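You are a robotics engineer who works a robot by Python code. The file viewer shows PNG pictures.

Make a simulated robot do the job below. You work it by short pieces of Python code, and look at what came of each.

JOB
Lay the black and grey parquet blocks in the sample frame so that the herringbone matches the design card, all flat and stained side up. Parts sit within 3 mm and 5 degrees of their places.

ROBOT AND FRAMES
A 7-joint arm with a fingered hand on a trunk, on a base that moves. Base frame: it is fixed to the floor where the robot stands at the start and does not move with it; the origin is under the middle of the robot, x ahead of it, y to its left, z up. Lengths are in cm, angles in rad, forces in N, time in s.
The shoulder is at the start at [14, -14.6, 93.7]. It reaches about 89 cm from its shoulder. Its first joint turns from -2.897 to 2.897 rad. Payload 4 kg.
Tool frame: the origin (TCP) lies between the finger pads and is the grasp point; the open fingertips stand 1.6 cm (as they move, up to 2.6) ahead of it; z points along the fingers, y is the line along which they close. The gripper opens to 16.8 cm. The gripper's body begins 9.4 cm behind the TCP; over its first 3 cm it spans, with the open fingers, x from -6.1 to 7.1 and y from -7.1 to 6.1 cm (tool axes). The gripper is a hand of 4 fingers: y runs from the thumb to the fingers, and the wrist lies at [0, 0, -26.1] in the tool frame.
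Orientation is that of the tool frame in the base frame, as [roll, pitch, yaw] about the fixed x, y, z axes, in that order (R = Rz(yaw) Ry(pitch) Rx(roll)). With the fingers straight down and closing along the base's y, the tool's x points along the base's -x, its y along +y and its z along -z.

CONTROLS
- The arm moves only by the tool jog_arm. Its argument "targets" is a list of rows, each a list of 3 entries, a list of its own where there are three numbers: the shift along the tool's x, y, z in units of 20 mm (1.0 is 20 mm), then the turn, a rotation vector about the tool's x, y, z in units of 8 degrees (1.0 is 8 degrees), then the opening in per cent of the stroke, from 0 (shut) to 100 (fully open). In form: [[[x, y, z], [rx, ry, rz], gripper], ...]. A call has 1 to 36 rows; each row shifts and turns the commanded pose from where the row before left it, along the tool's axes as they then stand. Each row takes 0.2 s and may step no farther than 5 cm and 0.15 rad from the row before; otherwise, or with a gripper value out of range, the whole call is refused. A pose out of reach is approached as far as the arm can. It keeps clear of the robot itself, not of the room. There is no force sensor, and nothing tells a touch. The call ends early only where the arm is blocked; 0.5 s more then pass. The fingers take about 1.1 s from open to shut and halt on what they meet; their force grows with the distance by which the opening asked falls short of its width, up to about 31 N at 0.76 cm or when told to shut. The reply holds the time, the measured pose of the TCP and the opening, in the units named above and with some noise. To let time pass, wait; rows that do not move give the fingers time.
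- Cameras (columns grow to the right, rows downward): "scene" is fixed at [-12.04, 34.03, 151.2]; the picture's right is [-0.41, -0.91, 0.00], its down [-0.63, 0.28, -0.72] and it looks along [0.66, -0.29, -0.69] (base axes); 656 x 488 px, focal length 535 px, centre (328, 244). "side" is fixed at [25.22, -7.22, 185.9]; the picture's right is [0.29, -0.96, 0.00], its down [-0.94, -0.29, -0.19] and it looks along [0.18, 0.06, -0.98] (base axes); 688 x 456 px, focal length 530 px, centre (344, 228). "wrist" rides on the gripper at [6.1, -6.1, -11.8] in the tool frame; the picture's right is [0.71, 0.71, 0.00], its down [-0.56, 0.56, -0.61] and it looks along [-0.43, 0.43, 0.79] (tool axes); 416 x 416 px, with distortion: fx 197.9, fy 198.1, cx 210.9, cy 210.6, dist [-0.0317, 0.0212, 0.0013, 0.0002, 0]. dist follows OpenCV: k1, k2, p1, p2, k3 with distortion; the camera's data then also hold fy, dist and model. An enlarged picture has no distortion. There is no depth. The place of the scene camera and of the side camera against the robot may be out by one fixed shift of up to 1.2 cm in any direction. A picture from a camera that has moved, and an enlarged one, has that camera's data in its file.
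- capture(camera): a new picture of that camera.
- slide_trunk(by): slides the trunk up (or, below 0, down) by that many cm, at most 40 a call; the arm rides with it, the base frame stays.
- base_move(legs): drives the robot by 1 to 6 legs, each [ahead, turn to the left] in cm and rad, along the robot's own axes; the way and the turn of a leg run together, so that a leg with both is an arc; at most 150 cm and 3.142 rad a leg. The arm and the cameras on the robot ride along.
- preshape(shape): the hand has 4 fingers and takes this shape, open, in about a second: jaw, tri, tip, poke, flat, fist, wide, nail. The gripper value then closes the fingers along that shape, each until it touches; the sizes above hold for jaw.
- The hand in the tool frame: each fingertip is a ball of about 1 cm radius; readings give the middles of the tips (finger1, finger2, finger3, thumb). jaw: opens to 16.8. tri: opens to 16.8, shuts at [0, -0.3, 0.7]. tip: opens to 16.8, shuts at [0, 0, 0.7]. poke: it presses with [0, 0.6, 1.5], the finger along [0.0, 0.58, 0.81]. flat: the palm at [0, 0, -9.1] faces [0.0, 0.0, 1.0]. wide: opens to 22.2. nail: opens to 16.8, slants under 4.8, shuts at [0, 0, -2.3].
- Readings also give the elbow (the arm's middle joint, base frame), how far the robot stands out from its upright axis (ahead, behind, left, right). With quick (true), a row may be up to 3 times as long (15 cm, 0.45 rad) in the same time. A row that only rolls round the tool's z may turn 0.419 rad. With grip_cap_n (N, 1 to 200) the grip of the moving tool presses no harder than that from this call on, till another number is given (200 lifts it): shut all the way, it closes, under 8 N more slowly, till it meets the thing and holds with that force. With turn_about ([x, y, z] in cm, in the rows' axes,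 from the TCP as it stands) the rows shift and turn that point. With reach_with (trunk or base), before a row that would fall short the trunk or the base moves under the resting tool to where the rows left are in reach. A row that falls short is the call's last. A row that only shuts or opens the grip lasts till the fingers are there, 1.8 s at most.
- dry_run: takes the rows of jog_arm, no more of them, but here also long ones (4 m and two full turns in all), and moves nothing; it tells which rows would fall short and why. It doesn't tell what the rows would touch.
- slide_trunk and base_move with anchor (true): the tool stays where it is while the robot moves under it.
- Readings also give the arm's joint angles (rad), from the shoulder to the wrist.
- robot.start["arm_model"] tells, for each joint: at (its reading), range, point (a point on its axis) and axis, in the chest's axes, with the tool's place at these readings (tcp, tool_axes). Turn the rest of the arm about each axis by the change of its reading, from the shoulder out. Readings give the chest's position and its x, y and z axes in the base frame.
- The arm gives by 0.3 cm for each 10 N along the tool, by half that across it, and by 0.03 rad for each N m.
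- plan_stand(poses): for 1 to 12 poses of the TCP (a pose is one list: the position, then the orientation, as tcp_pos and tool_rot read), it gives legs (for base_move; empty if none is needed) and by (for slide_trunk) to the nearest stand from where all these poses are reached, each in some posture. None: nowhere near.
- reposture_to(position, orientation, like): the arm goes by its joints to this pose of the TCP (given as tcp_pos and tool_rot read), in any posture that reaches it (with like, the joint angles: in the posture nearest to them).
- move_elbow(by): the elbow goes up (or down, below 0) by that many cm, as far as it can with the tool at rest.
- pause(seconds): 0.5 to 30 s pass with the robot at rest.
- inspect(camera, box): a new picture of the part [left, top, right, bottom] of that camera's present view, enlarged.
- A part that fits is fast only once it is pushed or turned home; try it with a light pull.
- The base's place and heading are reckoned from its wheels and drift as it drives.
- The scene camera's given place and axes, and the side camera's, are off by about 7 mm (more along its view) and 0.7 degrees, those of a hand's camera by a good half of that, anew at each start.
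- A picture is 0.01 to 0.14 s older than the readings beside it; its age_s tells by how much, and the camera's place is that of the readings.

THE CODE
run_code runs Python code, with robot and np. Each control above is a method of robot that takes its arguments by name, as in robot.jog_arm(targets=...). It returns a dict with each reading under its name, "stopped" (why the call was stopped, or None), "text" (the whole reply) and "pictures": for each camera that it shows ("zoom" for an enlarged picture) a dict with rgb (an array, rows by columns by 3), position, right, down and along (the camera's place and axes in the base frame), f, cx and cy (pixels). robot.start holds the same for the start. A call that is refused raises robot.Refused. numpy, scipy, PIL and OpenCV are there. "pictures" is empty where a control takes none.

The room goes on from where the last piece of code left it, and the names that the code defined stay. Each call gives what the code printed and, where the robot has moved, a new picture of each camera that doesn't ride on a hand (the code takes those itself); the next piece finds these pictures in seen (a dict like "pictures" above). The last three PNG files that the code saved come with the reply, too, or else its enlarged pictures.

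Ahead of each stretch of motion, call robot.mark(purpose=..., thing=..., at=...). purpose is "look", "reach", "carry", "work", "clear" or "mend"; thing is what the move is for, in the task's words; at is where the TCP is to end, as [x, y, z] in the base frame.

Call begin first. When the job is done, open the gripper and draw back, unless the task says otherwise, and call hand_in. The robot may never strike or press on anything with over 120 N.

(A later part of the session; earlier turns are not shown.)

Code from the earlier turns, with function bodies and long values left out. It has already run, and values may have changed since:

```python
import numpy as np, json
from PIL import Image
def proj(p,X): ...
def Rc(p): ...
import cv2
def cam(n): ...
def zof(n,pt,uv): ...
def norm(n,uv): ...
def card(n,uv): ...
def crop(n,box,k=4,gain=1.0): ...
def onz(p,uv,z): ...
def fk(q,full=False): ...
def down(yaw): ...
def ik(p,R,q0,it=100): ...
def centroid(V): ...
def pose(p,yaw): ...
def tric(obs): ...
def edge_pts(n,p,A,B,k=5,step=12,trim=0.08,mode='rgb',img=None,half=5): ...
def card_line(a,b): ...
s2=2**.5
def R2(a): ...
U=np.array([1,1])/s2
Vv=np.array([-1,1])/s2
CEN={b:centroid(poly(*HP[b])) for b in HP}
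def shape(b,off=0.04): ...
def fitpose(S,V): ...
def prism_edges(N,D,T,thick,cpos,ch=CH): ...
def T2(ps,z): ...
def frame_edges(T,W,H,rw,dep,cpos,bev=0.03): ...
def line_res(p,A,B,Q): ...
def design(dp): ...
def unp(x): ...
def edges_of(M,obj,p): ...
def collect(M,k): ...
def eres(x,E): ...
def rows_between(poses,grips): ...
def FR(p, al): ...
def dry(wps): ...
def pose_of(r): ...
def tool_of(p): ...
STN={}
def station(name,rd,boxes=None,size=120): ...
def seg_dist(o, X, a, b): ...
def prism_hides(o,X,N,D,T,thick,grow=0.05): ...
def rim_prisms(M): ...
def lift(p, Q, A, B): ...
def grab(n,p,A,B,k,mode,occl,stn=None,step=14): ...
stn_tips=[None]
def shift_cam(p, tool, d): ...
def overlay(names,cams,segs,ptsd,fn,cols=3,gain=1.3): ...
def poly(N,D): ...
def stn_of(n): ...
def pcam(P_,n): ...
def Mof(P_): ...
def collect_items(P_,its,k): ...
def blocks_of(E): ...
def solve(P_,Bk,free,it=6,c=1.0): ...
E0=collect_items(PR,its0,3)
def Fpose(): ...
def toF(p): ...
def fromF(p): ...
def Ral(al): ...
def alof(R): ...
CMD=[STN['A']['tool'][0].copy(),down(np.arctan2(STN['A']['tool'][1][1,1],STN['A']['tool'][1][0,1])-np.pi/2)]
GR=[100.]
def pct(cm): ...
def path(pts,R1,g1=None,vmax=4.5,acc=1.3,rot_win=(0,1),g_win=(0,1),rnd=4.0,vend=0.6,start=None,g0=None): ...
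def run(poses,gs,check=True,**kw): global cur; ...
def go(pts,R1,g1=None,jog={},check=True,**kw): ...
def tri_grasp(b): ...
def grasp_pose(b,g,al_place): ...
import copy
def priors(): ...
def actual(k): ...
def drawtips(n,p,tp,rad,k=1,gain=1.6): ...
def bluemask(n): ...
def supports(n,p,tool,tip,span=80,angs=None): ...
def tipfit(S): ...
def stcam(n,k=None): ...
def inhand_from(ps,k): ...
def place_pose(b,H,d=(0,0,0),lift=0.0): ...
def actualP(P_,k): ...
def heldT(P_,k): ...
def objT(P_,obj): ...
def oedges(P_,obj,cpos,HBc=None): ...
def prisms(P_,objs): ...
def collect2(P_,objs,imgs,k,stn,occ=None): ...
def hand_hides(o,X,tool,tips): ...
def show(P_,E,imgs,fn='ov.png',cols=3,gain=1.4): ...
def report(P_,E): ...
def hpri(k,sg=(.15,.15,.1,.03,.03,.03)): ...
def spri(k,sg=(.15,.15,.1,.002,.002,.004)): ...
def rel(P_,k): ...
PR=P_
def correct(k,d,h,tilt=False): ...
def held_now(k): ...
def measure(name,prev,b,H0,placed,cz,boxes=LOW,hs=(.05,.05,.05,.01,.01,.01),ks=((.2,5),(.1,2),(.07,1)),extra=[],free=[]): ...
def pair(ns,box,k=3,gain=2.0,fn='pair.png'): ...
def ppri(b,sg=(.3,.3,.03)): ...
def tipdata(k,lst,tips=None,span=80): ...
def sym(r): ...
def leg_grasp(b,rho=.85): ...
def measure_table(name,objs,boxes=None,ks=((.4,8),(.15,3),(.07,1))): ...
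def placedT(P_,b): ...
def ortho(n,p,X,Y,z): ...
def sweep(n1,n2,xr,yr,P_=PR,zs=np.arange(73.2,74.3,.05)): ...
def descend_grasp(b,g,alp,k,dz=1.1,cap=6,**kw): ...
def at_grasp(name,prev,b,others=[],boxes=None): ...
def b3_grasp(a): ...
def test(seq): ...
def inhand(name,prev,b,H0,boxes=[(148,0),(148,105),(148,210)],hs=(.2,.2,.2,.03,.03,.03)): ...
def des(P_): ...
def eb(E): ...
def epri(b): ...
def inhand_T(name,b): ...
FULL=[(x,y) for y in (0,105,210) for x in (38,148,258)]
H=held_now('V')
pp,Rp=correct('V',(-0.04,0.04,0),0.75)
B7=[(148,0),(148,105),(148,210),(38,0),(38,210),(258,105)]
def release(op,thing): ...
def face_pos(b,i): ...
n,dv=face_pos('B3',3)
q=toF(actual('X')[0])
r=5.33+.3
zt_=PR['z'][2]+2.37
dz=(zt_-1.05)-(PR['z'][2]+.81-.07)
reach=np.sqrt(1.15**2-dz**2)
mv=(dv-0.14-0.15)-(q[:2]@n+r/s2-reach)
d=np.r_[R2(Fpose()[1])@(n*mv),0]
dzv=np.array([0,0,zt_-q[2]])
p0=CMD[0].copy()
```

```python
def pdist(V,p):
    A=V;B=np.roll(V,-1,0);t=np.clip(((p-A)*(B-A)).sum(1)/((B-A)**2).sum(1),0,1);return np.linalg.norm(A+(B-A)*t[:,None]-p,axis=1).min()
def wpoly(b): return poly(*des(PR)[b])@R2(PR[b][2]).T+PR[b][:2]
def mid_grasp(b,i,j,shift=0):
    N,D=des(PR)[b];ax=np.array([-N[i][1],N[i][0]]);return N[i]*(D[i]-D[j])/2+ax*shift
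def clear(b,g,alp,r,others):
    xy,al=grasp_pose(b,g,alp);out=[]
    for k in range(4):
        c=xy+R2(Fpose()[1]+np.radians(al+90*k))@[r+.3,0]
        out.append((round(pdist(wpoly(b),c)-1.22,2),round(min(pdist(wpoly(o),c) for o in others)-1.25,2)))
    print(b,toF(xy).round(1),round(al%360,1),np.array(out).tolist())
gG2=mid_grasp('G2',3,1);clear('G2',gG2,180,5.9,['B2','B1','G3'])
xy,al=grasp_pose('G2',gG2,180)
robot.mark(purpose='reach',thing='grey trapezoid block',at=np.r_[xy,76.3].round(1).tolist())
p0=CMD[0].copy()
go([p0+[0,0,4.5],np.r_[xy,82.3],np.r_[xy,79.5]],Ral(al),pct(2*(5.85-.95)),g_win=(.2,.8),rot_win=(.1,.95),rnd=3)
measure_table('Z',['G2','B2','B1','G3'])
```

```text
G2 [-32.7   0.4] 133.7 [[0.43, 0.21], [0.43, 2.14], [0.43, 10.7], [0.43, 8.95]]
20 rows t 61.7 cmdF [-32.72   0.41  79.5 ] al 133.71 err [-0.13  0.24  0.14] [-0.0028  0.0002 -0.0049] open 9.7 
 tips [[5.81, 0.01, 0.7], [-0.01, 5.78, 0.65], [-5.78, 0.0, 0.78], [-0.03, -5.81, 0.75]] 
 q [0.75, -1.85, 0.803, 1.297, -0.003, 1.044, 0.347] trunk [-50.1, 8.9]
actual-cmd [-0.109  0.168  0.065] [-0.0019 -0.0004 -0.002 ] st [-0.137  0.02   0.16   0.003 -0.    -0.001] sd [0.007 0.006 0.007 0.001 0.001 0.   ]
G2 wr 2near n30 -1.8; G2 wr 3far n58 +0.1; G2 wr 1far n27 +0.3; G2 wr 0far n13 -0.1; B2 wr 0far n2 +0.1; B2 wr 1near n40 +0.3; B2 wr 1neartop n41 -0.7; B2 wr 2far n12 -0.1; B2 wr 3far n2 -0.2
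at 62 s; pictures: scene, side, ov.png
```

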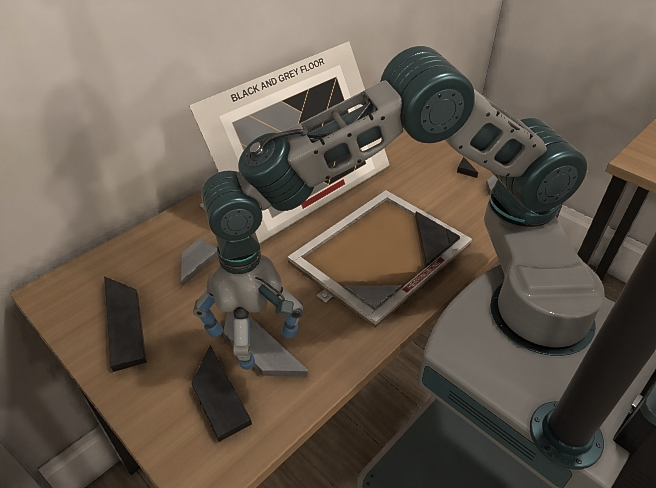

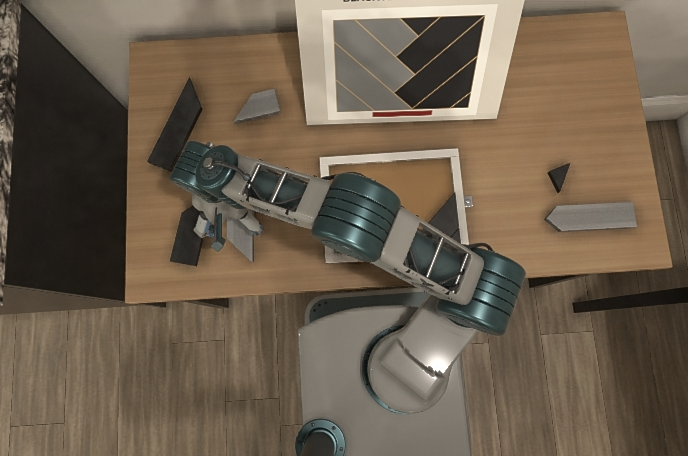

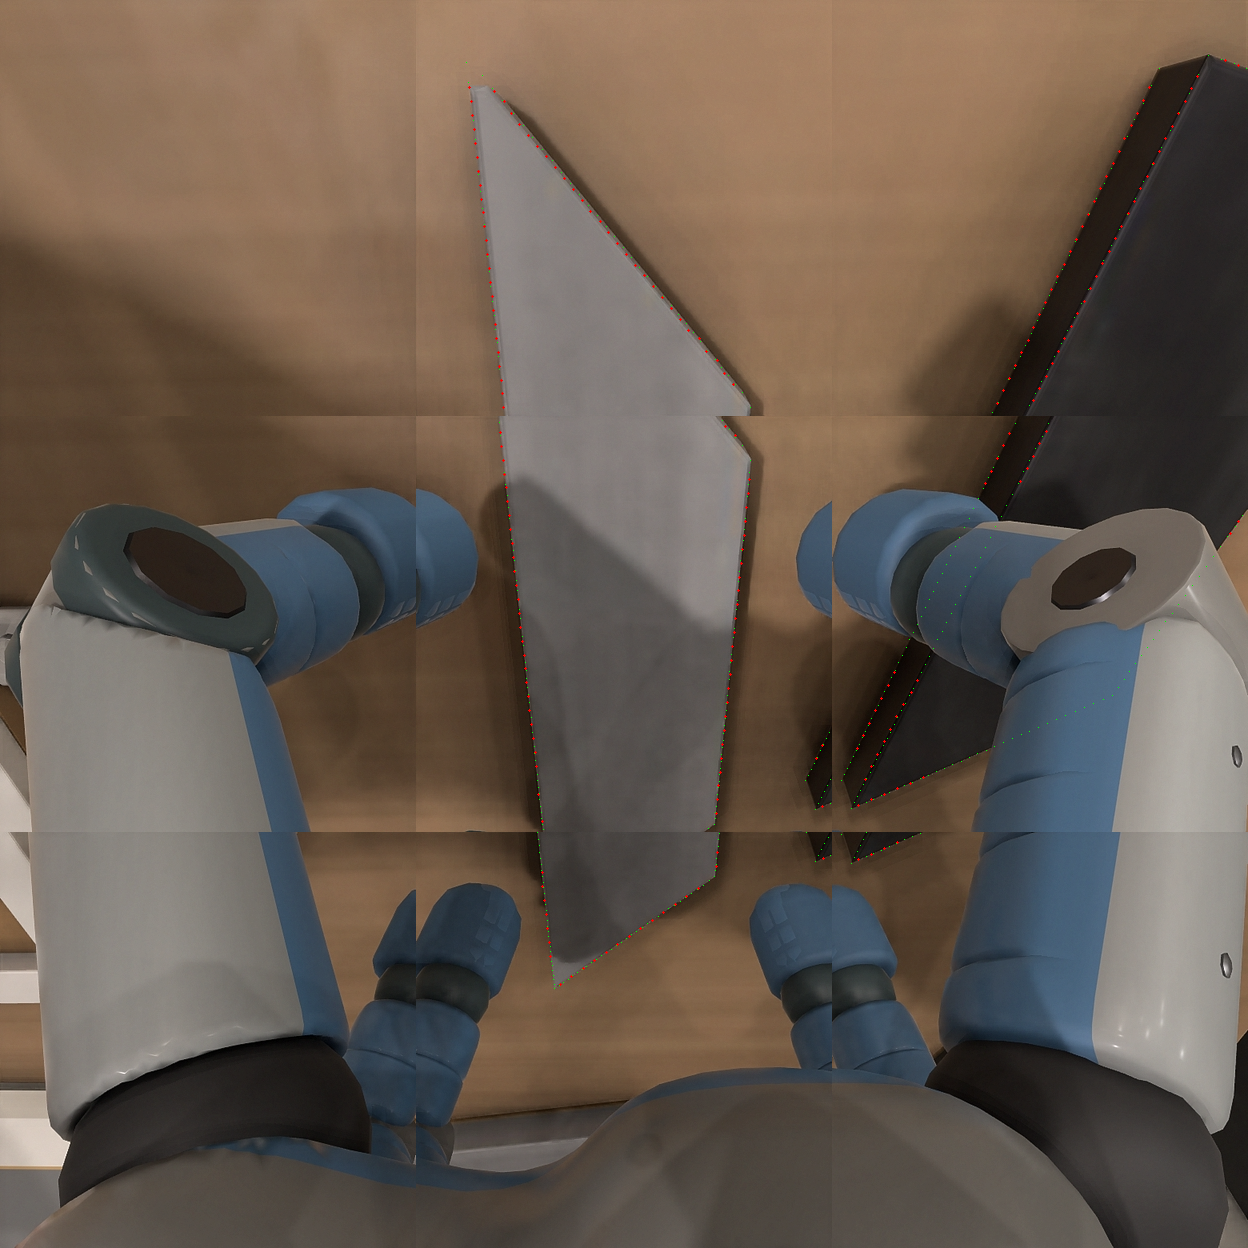

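```python
Eo=[e for e in E0 if e[0]=='G2']+STN['Z']['E']
sd=solve(PR,eb(Eo)+epri('G2')+spri('Z'),['G2','eG2','stZ']);print(PR['eG2'].round(3))
gG2=mid_grasp('G2',3,1,-0.6);clear('G2',gG2,180,5.8,['B2'])
descend_grasp('G2',gG2,180,'Z',dz=0.88,cap=6)
HELD=at_grasp('AA','Z','G2',others=['B2'])
```

```text
[-0.005  0.011 -0.005  0.004]
G2 [-32.7  -0.2] 133.7 [[0.35, 0.42], [0.35, 2.32], [0.35, 10.73], [0.35, 8.92]]
6 rows t 64.1 cmdF [-32.53  -0.13  76.2 ] al 133.8 err [ 0.09  0.27 -0.03] [-0.0023 -0.0011  0.0005] open 7.87 
 tips [[4.98, 0.02, 0.71], [-0.03, 4.93, 0.68], [-4.91, 0.07, 0.64], [-0.02, -4.76, 0.63]] 
 q [0.829, -1.927, 0.916, 1.255, -0.003, 0.972, 0.342] trunk [-50.1, 8.9]
reading-expected [-0.021  0.047 -0.003]
block moved [-0.018 -0.047 -0.003] tcp above top 0.792
G2 wr 2near n34 -0.2; G2 wr 3far n37 +0.0; G2 wr 1far n17 +0.3; G2 wr 0far n10 -0.2; B2 wr 1near n37 +1.6; B2 wr 1neartop n20 -1.0
in hand [-0.612  0.228  0.794]
at 64 s; pictures: scene, side, ov.png
```

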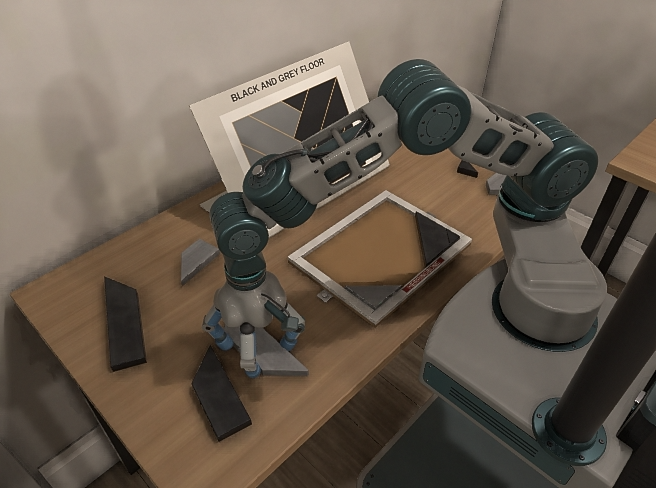

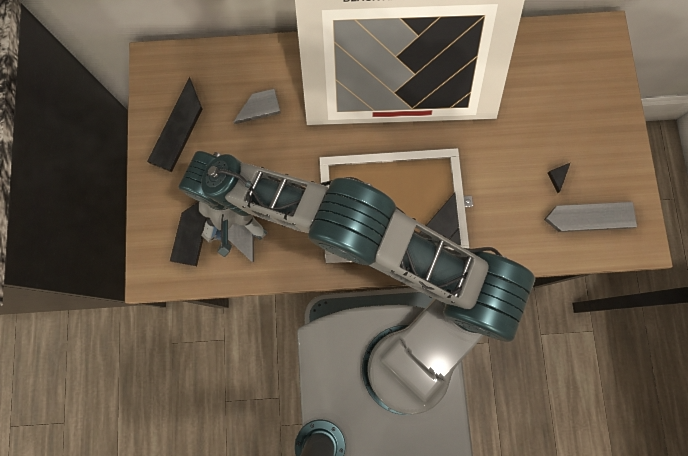

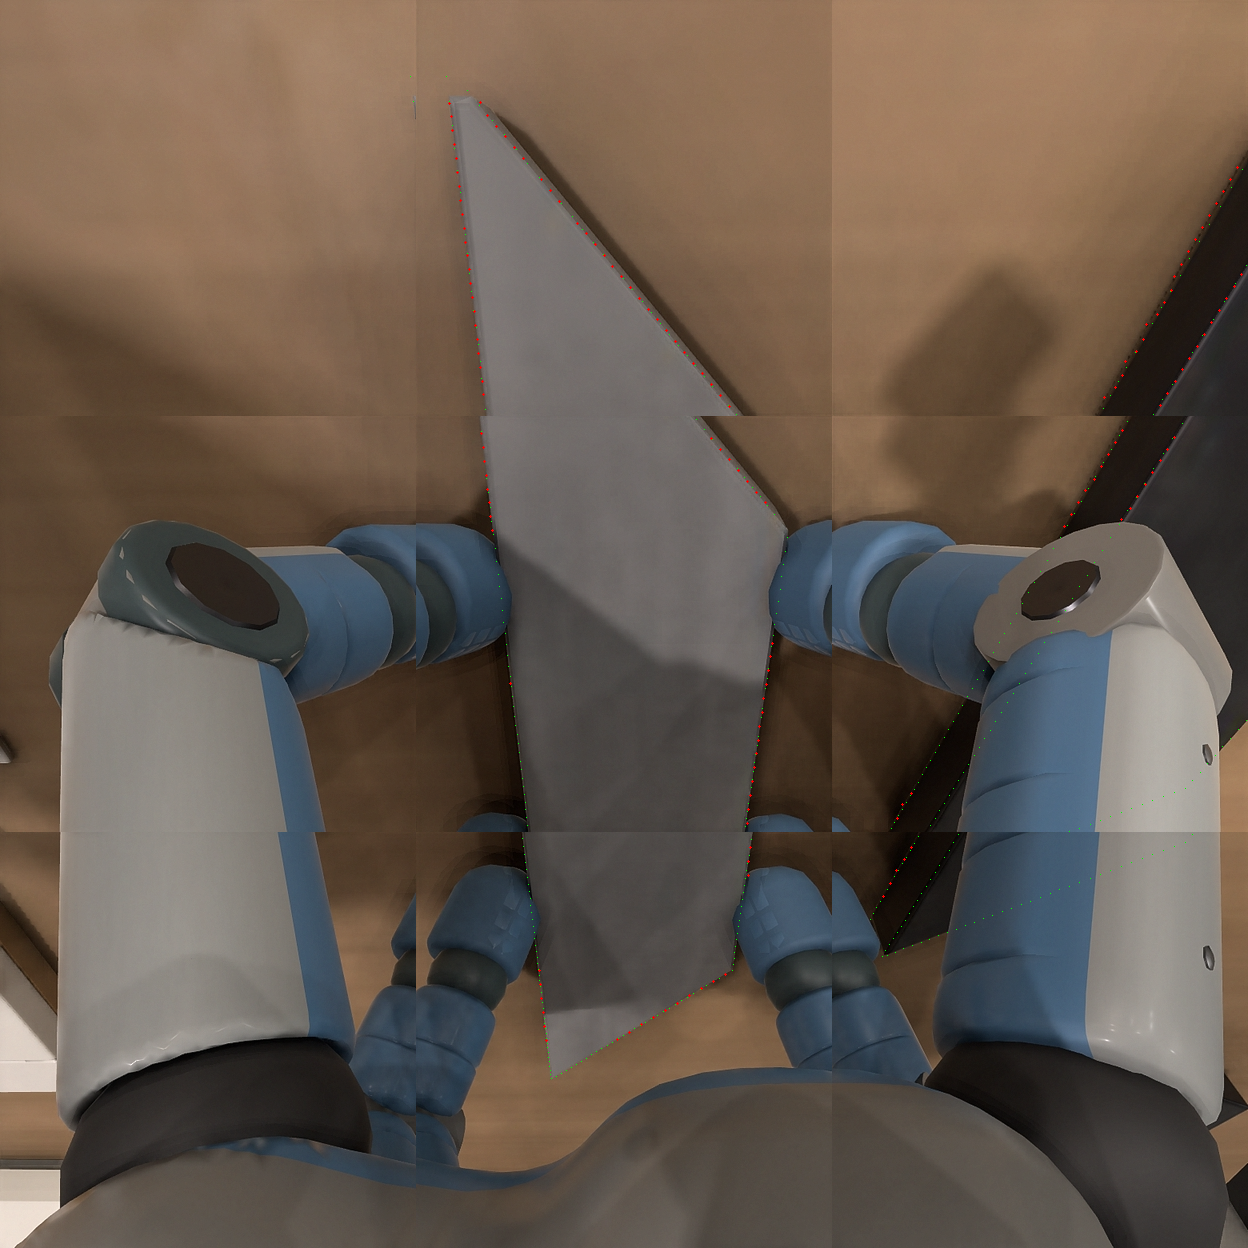

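```python
def uv2xy(du,dv,th=0): return (*(U*du+Vv*dv),th)
pp,Rp=place_pose('G2',HELD,uv2xy(.12,.04),lift=2.3);print(toF(pp),alof(Rp))
robot.mark(purpose='carry',thing='grey trapezoid block',at=(pp-[0,0,.8]).round(1).tolist())
go([CMD[0]+[0,0,4.8],pp+[0,0,1.7],pp],Rp,rot_win=(0.2,.9),rnd=2.5,acc=1.0)
PL=['G1','B5','B3']
PR['stX0']=np.array([0,-.05,0.05,0.001,.002,0])
measure('AB','X0','G2',HELD,PL,(fromF([-6,-3,77]),4),boxes=FULL,hs=(.03,.03,.03,.004,.004,.005),ks=((.35,8),(.15,3),(.07,1)));
```

```text
[-7.00457608 -4.22999997 79.28879496] 180.262016688394
12 rows t 66.8 cmdF [-7.   -4.23 79.29] al 180.26 err [-0.16  0.27 -0.08] [-0.0005  0.003   0.0047] open 7.87 
 tips [[4.94, -0.12, 0.65], [-0.03, 4.93, 0.68], [-4.91, 0.07, 0.64], [-0.02, -4.76, 0.63]] 
 q [1.302, -2.019, 0.328, 2.135, -0.002, 0.679, -0.855] trunk [-50.0, 9.0]
c_AB 2140.3 144.0 160.0 (488, 656, 3)
actual-cmd [-0.072 -0.006 -0.026] [ 0.0037 -0.0019  0.0019] st [ 0.045 -0.03   0.055  0.002 -0.004 -0.003] sd [0.004 0.008 0.006 0.001 0.001 0.   ]
in hand [ 0.078 -0.094 -0.061 -0.003 -0.002  0.   ] [0.005 0.005 0.008 0.002 0.002 0.   ]
G2 bottom offset [ 0.122 -0.026] turn 0.0017 bottom above floor [2.39 2.36 2.31 2.28]
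F wr 1in_top n33 -0.3; F wr 1out_top n44 +0.1; F wr 3in_bot n1 -0.8; F wr 3out_top n4 -0.0; F wr 0out_top n7 +0.5; F sc 0in_top n25 -0.1; F sc 0out_bot n28 -0.1; F sc 1in_top n28 +0.3; F sc 1out_bot n21 -0.2; F sc 2out_top n10 +0.2; F sc 3in_bot n14 +0.1; F sc 3out_top n16 -0.0; pG1 wr 0far n15 -0.0; pG1 sc 2far n9 -0.1; pG1 sc 0neartop n8 -0.5; pG1 sc 1neartop n9 +0.3; pB5 sc 1far n2 +0.1; pB5 sc 0neartop n2 +1.1; pB5 sc 2neartop n5 +0.3; pB3 wr 3near n29 -0.6; pB3 sc 1far n5 +0.7; pB3 sc 2far n8 -0.0; pB3 sc 3near n9 +1.2; pB3 sc 0neartop n7 +0.4; pB3 sc 3neartop n9 +0.9; hAB wr 2near n35 +0.1; hAB wr 3far n53 -0.1; hAB wr 1far n16 -0.3; hAB wr 0far n10 +0.1; hAB sc 0near n10 +0.3; hAB sc 1near n8 -0.2; hAB sc 2near n4 -0.5; hAB sc 3far n17 +1.3; hAB sc 0neartop n7 -1.6; hAB sc 1neartop n8 -1.2; hAB sc 2neartop n3 -0.8
at 67 s; pictures: scene, side, ov.png, ov2.png
```

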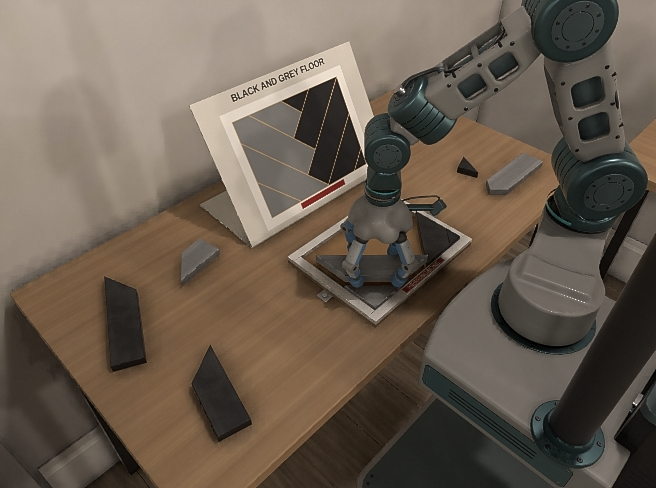

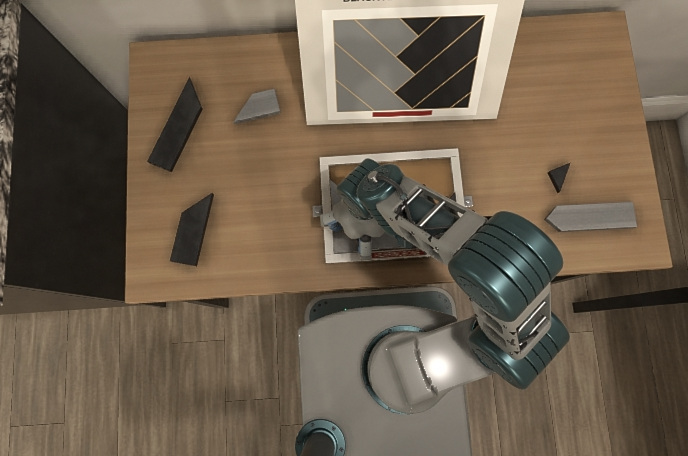

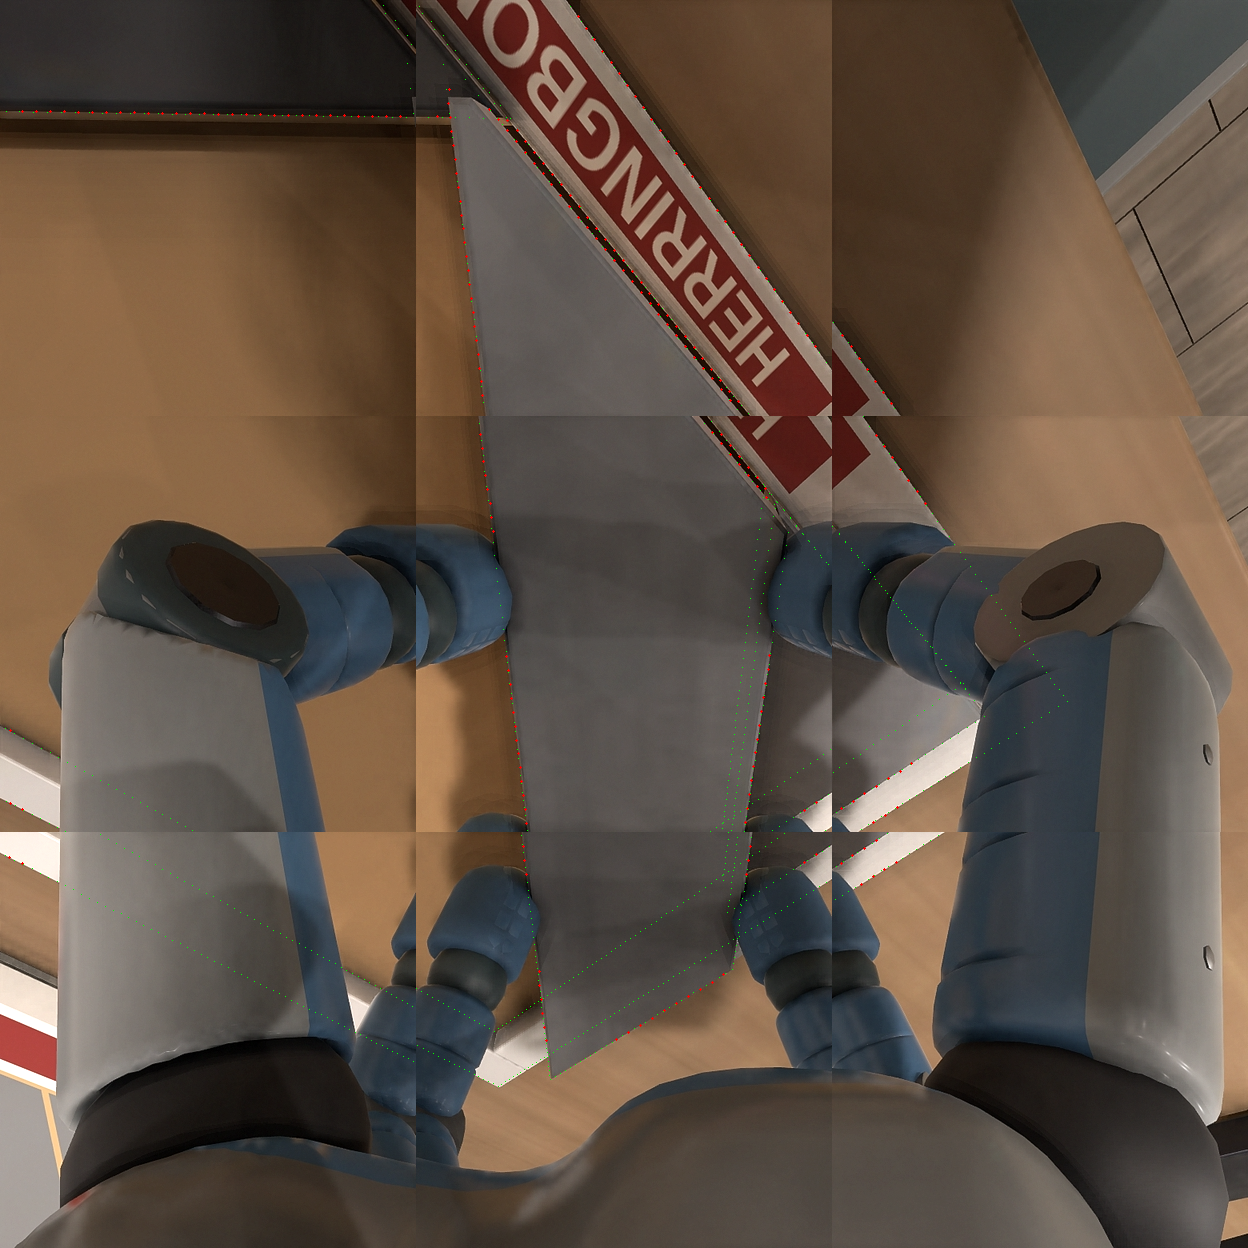

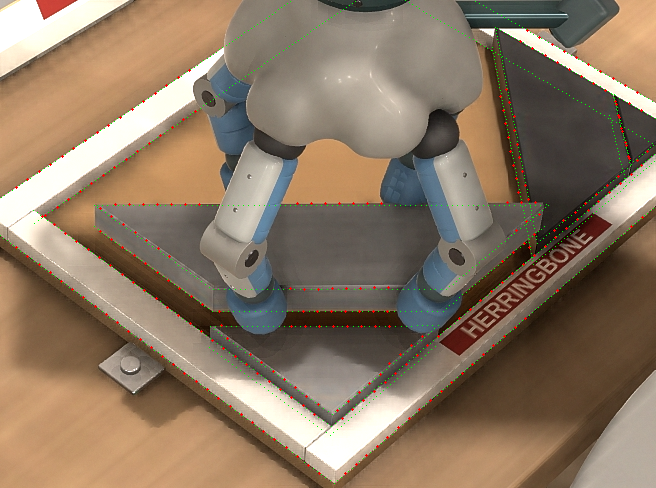

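```python
def marks(n,P_,obj,box,k=4,gain=1.6):
    im=np.array(crop(n,box,k,gain));p=pcam(P_,n)
    for A,B,kind,i in oedges(P_,obj,p['position']):
        if kind=='skip' or min((A-p['position'])@p['along'],(B-p['position'])@p['along'])<2: continue
        for u,v in (proj(p,A+(B-A)*np.linspace(0,1,int(np.linalg.norm(B-A)*5)+2)[:,None])-box[:2])*k:
            if 0<=u<im.shape[1] and 0<=v<im.shape[0]: cv2.circle(im,(int(u),int(v)),1,(0,255,0),-1)
    return im
P_=copy.deepcopy(PR);STN['AA'].update(held='G2',H0=HELD);P_['hAA']=np.zeros(6)
box=(20,80,200,280)
Image.fromarray(np.hstack([marks('wAA_1',P_,'hAA',box),marks('wAB_1',PR,'hAB',box)])).save('pair.png')
box=(120,80,340,260)
Image.fromarray(np.hstack([marks('wAA_7',P_,'hAA',box,3),marks('wAB_7',PR,'hAB',box,3)])).save('pair2.png')
```

```text
at 67 s; pictures: pair.png, pair2.png
```

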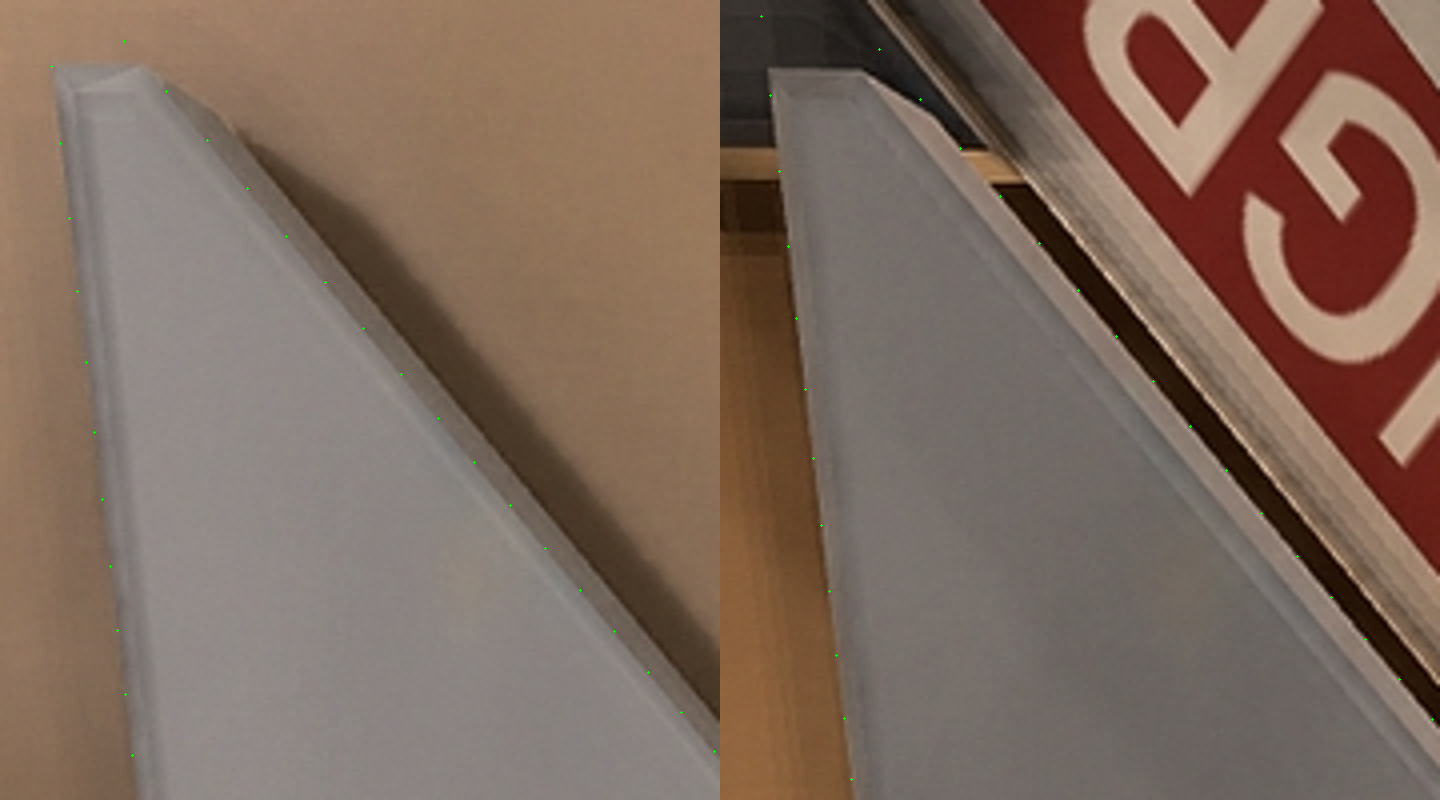

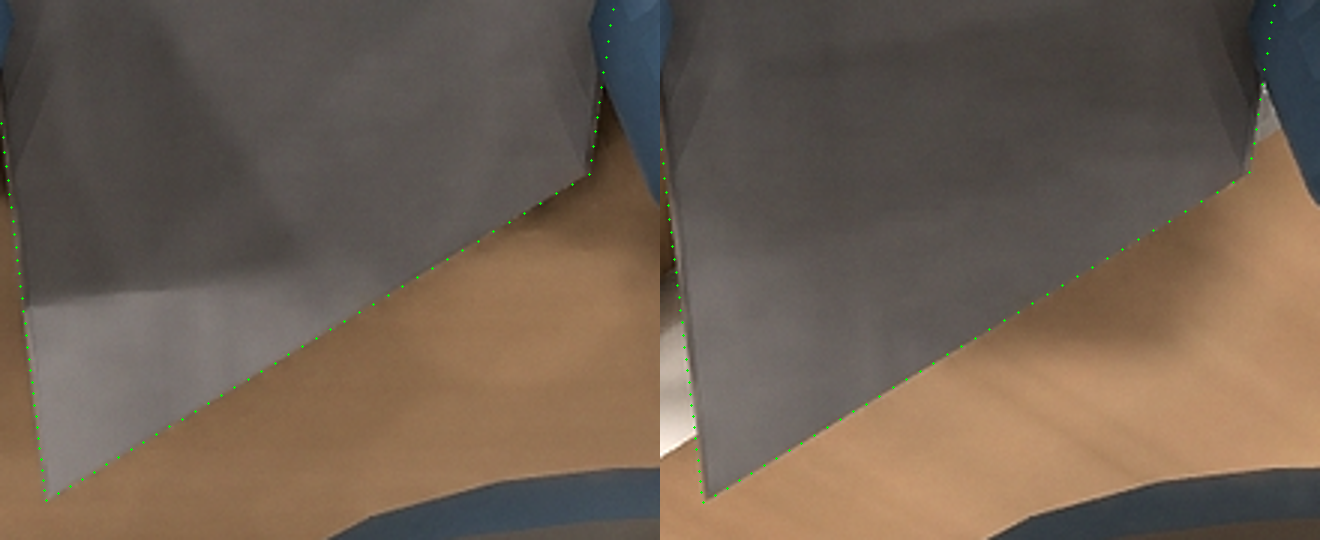

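```python
def collect2(P_,objs,imgs,k,stn,occ=None):
    E=[];pr=prisms(P_,occ or objs);tool=actualP(P_,stn) if stn else None
    for obj in objs:
        oc=[x for o,x in pr if o!=obj];b=obj if obj=='F' else objT(P_,obj)[0]
        for n in imgs:
            p=pcam(P_,n);L=[];stn_tips[0]=STN[stn]['tips'] if stn else None
            ed=oedges(P_,obj,p['position'])
            for j,(A,B,kind,i) in enumerate(ed):
                if kind=='skip': continue
                kk=k*p['f']/max(((A+B)/2-p['position'])@p['along'],5)
                Q=grab(n,p,A,B,max(2.5,min(kk,20)),'chroma' if kind.endswith('bot') else 'rgb',oc,tool)
                if len(Q): L.append((j,Q,1.0 if kind=='far' or kind.endswith('_top') else (3 if kind=='neartop' else (1.5 if obj[0]=='h' else 3))))
            if L: E.append((obj,n,L))
    return E
H=held_now('AB');h=2.28-H[1][2];print(h)
pp,Rp=correct('AB',uv2xy(.12,.04),h)
go([pp],Rp,vmax=.6,acc=.6,vend=.3)
B8=[(148,0),(148,105),(148,210),(38,0),(38,210),(258,105),(258,0)]
measure('AC','AB','G2',H,PL,(fromF([-6,-3,77]),4),boxes=B8,hs=(.015,.015,.015,.002,.002,.003));
```

```text
1.5469443605497781
G2 bottom offset [ 0.122 -0.026] turn 0.0017 bottom above floor [2.39 2.36 2.31 2.28]
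3 rows t 67.6 cmdF [-7.07 -4.09 78.5 ] al 180.17 err [-0.09  0.16 -0.01] [-0.0018  0.0004  0.0034] open 7.87 
 tips [[4.94, -0.12, 0.65], [-0.03, 4.93, 0.68], [-4.91, 0.07, 0.64], [-0.02, -4.76, 0.63]] 
 q [1.295, -2.016, 0.349, 2.135, -0.002, 0.66, -0.85] trunk [-50.0, 9.0]
c_AC 2140.3 144.0 160.0 (488, 656, 3)
actual-cmd [-0.162  0.064 -0.02 ] [ 0.0054 -0.0018  0.0055] st [-0.092 -0.07  -0.032  0.004 -0.004  0.001] sd [0.004 0.007 0.008 0.001 0.001 0.   ]
in hand [ 0.004 -0.003 -0.004 -0.    -0.001 -0.   ] [0.004 0.004 0.007 0.002 0.002 0.   ]
G2 bottom offset [-0.043  0.052] turn 0.0037 bottom above floor [1.64 1.6  1.52 1.47]
F wr 1in_top n36 -0.2; F wr 1out_top n44 +0.1; F wr 3out_top n2 -0.1; F sc 0in_top n25 -0.1; F sc 0out_bot n28 -0.1; F sc 1in_top n25 +0.3; F sc 1out_bot n22 -0.3; F sc 2out_top n9 +0.2; F sc 3in_bot n13 +0.1; F sc 3out_top n16 -0.0; pG1 wr 0far n7 +0.9; pG1 sc 2far n5 -0.1; pG1 sc 0neartop n7 -0.6; pG1 sc 1neartop n7 +0.4; pB5 sc 1far n2 +0.1; pB5 sc 0neartop n2 +1.1; pB5 sc 2neartop n5 +0.3; pB3 wr 3near n29 -0.8; pB3 wr 3neartop n29 +1.6; pB3 sc 1far n5 +0.7; pB3 sc 2far n8 -0.0; pB3 sc 3near n9 +1.1; pB3 sc 0neartop n7 +0.3; pB3 sc 3neartop n11 +1.0; hAC wr 2near n36 +0.0; hAC wr 3far n52 -0.1; hAC wr 1far n16 -0.3; hAC wr 0far n10 -0.0; hAC sc 0near n10 +0.2; hAC sc 1near n8 -0.3; hAC sc 2near n4 -0.6; hAC sc 3far n18 +1.5; hAC sc 0neartop n8 -1.5; hAC sc 1neartop n8 -1.2; hAC sc 2neartop n3 -1.0
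at 68 s; pictures: scene, side, ov.png, ov2.png
```

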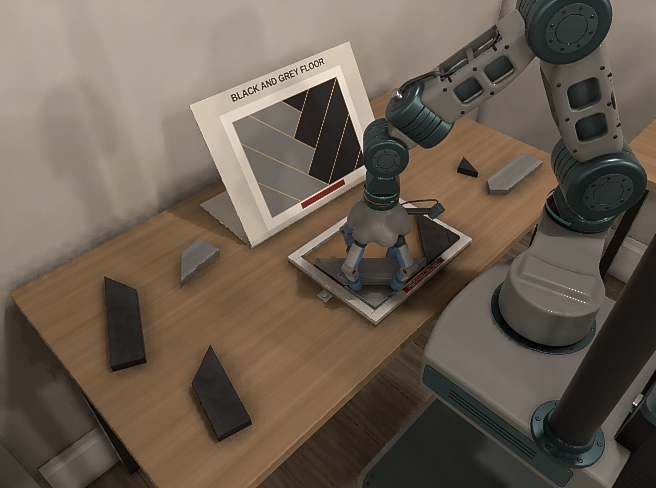

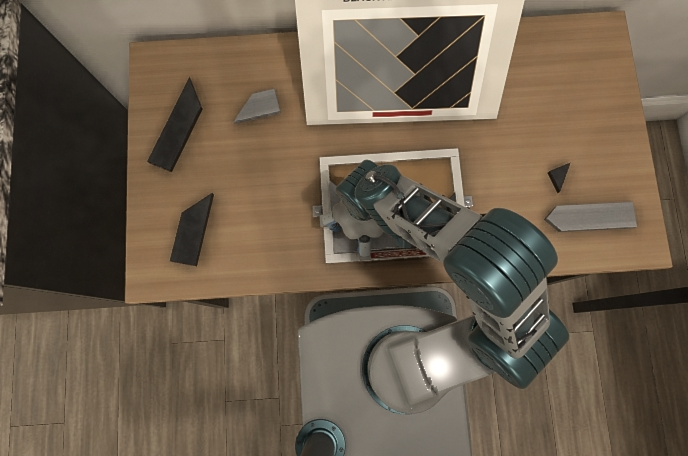

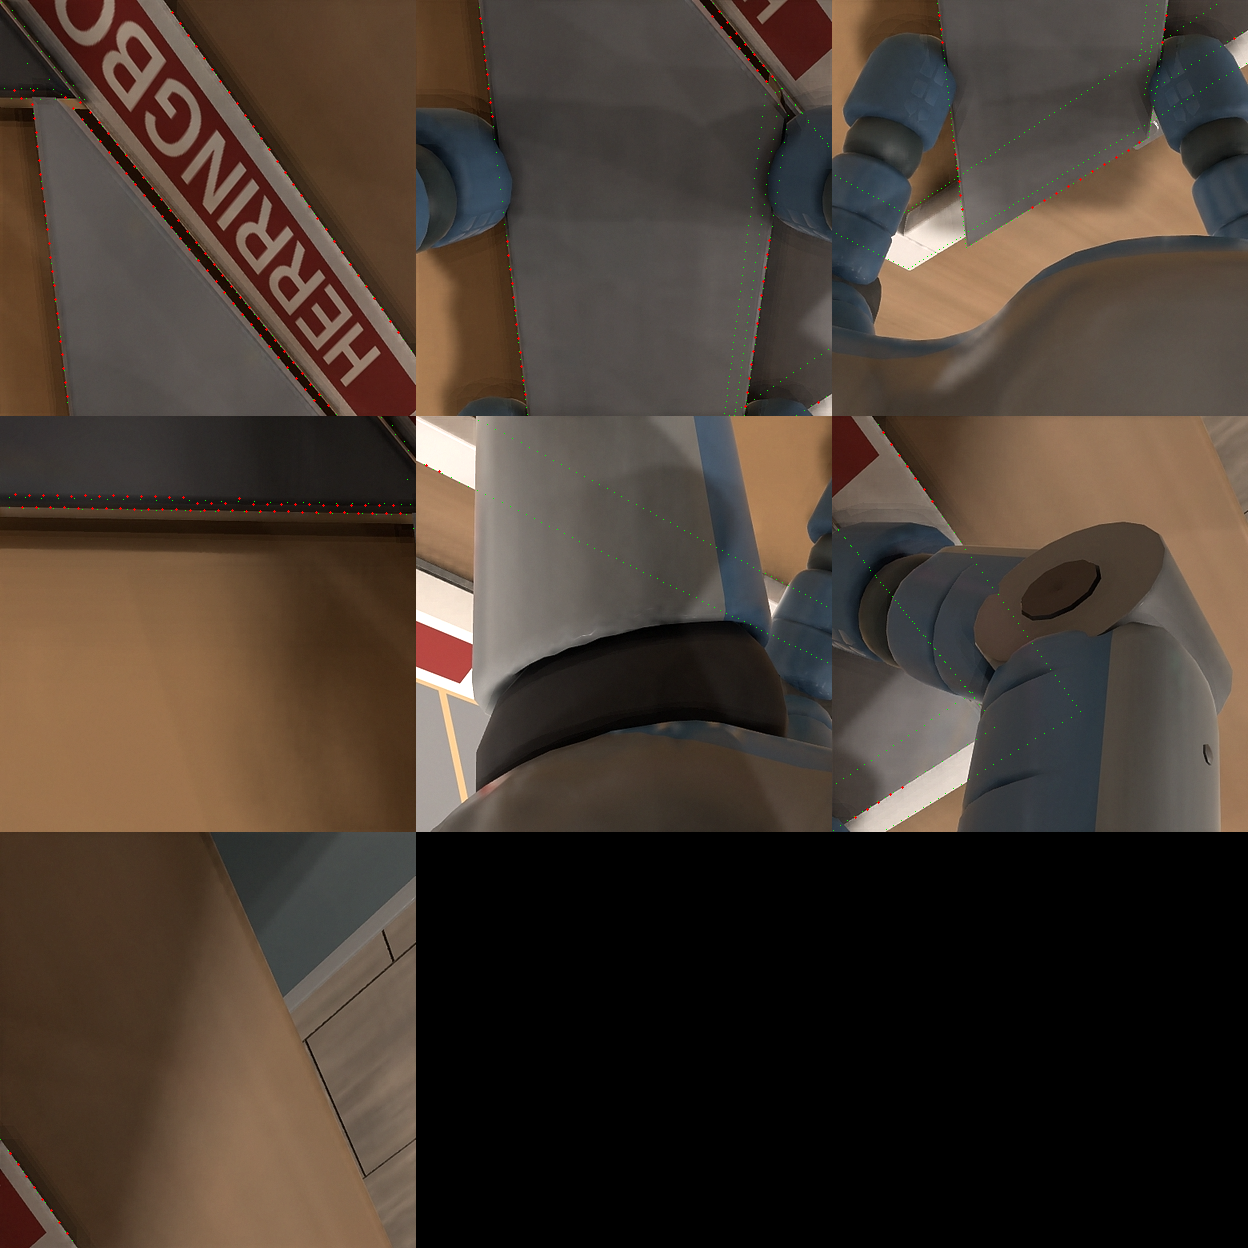

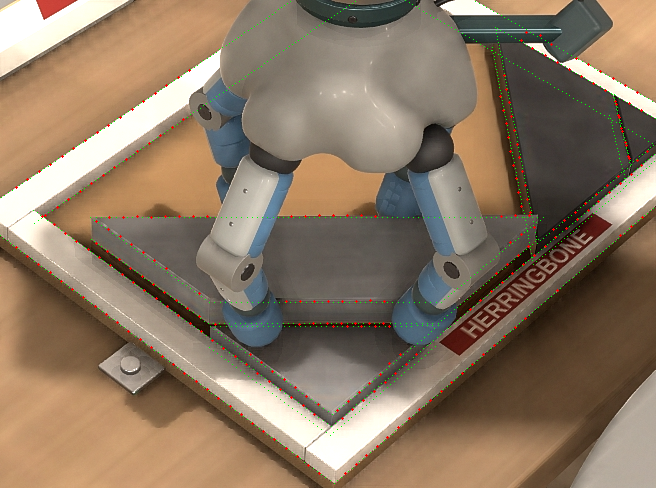

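```python
H=held_now('AC')
pp,Rp=correct('AC',(0.06,0.09,0),1.5)
run([tuple(CMD),(pp,Rp)],[0],check=False)
measure('AD','AC','G2',H,PL,(fromF([-6,-3,77]),4),boxes=B8[:6],hs=(.015,.015,.015,.002,.002,.003))
q,hz=rel(PR,'AD')
if 0.0<q[0]<0.16 and 0.0<q[1]<0.2 and abs(q[2])<.008:
    release(2*(5.6-.95),'grey trapezoid block')
    PR['pG2']=q.copy()
    measure('AE','AD',None,None,PL+['G2'],(fromF([-6,-3,77]),4),boxes=B8[:6],extra=ppri('G2',(.3,.3,.03)),free=['pG2'],ks=((.3,8),(.15,3),(.07,1)));print(PR['pG2'])
```

```text
G2 bottom offset [-0.043  0.052] turn 0.0037 bottom above floor [1.64 1.6  1.52 1.47]
1 rows t 68.3 cmdF [-6.97 -4.05 78.44] al 179.96 err [-0.16  0.21 -0.02] [-0.0016  0.0026 -0.0019] open 7.87 
 tips [[4.94, -0.12, 0.65], [-0.03, 4.93, 0.68], [-4.91, 0.07, 0.64], [-0.02, -4.76, 0.63]] 
 q [1.297, -2.014, 0.351, 2.136, -0.002, 0.656, -0.843] trunk [-50.0, 9.0]
c_AD 2140.3 144.0 160.0 (488, 656, 3)
actual-cmd [-0.152  0.074 -0.077] [ 0.0055 -0.0017  0.    ] st [-0.044 -0.008 -0.094  0.005 -0.003  0.002] sd [0.004 0.007 0.009 0.001 0.001 0.   ]
in hand [ 0.002 -0.002  0.003  0.    -0.001 -0.   ] [0.004 0.004 0.007 0.002 0.002 0.   ]
G2 bottom offset [0.059 0.102] turn -0.0053 bottom above floor [1.53 1.48 1.39 1.35]
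F wr 1in_top n35 -0.2; F wr 1out_top n36 +0.1; F wr 3out_top n2 +0.0; F sc 0in_top n25 -0.1; F sc 0out_bot n28 -0.1; F sc 1in_top n25 +0.3; F sc 1out_bot n21 -0.3; F sc 2out_top n9 +0.2; F sc 3in_bot n13 +0.1; F sc 3out_top n16 -0.0; pG1 wr 0far n6 +1.0; pG1 sc 2far n8 +0.1; pG1 sc 0neartop n6 -0.5; pG1 sc 1neartop n7 +0.3; pB5 sc 1far n2 +0.1; pB5 sc 0neartop n2 +1.1; pB5 sc 2neartop n5 +0.3; pB3 wr 3near n31 -0.6; pB3 wr 3neartop n29 -1.7; pB3 sc 1far n5 +0.7; pB3 sc 2far n8 -0.0; pB3 sc 3near n9 +1.1; pB3 sc 0neartop n7 +0.3; pB3 sc 3neartop n11 +0.9; hAD wr 2near n36 +0.0; hAD wr 3far n52 -0.1; hAD wr 1far n16 -0.3; hAD wr 0far n10 -0.0; hAD sc 0near n10 +0.2; hAD sc 1near n8 -0.1; hAD sc 2near n4 -0.6; hAD sc 3far n18 +1.6; hAD sc 0neartop n7 -1.3; hAD sc 1neartop n8 -1.2; hAD sc 2neartop n2 -1.2
G2 bottom offset [0.059 0.102] turn -0.0053 bottom above floor [1.53 1.48 1.39 1.35]
2 rows t 69.4 cmdF [-6.97 -4.05 78.44] al 179.96 err [-0.12  0.31 -0.01] [-0.0016  0.0026 -0.0019] open 9.37 
 tips [[5.62, -0.08, 0.64], [0.09, 5.62, 0.76], [-5.63, 0.07, 0.73], [-0.07, -5.6, 0.69]] 
 q [1.297, -2.016, 0.351, 2.135, -0.002, 0.656, -0.843] trunk [-50.0, 9.0]
c_AE 2140.3 144.0 160.0 (488, 656, 3)
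actual-cmd [-0.117  0.05  -0.   ] [ 0.0024  0.0026 -0.0008] st [ 0.021 -0.146 -0.027  0.001 -0.     0.003] sd [0.005 0.007 0.006 0.001 0.001 0.001]
F wr 1in_top n35 -0.3; F wr 1out_top n33 +1.0; F wr 0in_bot n2 -0.2; F wr 0out_top n13 -0.2; F sc 0in_top n23 -0.0; F sc 0out_bot n28 -0.1; F sc 1in_top n23 +0.3; F sc 1out_bot n22 -0.3; F sc 2out_top n9 +0.2; F sc 3in_bot n13 +0.0; F sc 3out_top n16 -0.0; pG1 wr 0far n8 -0.5; pG1 wr 2neartop n26 +0.3; pG1 sc 2far n8 +0.2; pG1 sc 0neartop n5 -0.5; pG1 sc 1neartop n6 +0.4; pB5 sc 1far n2 +0.1; pB5 sc 0neartop n2 +1.1; pB5 sc 2neartop n5 +0.2; pB3 wr 3near n31 +0.4; pB3 wr 3neartop n30 +0.4; pB3 sc 1far n5 +0.7; pB3 sc 2far n9 -0.0; pB3 sc 3near n11 +1.0; pB3 sc 0neartop n8 +0.4; pB3 sc 3neartop n12 +0.9; pG2 wr 2near n32 +0.6; pG2 wr 3far n64 +0.0; pG2 wr 1far n29 -0.2; pG2 wr 0far n14 +0.5; pG2 sc 3far n19 -0.3; pG2 sc 0neartop n7 +0.6; pG2 sc 1neartop n8 +0.2; pG2 sc 2neartop n3 +0.0
[0.22918287 0.09451943 0.0011077 ]
at 69 s; pictures: scene, side, ov.png, ov2.png
```

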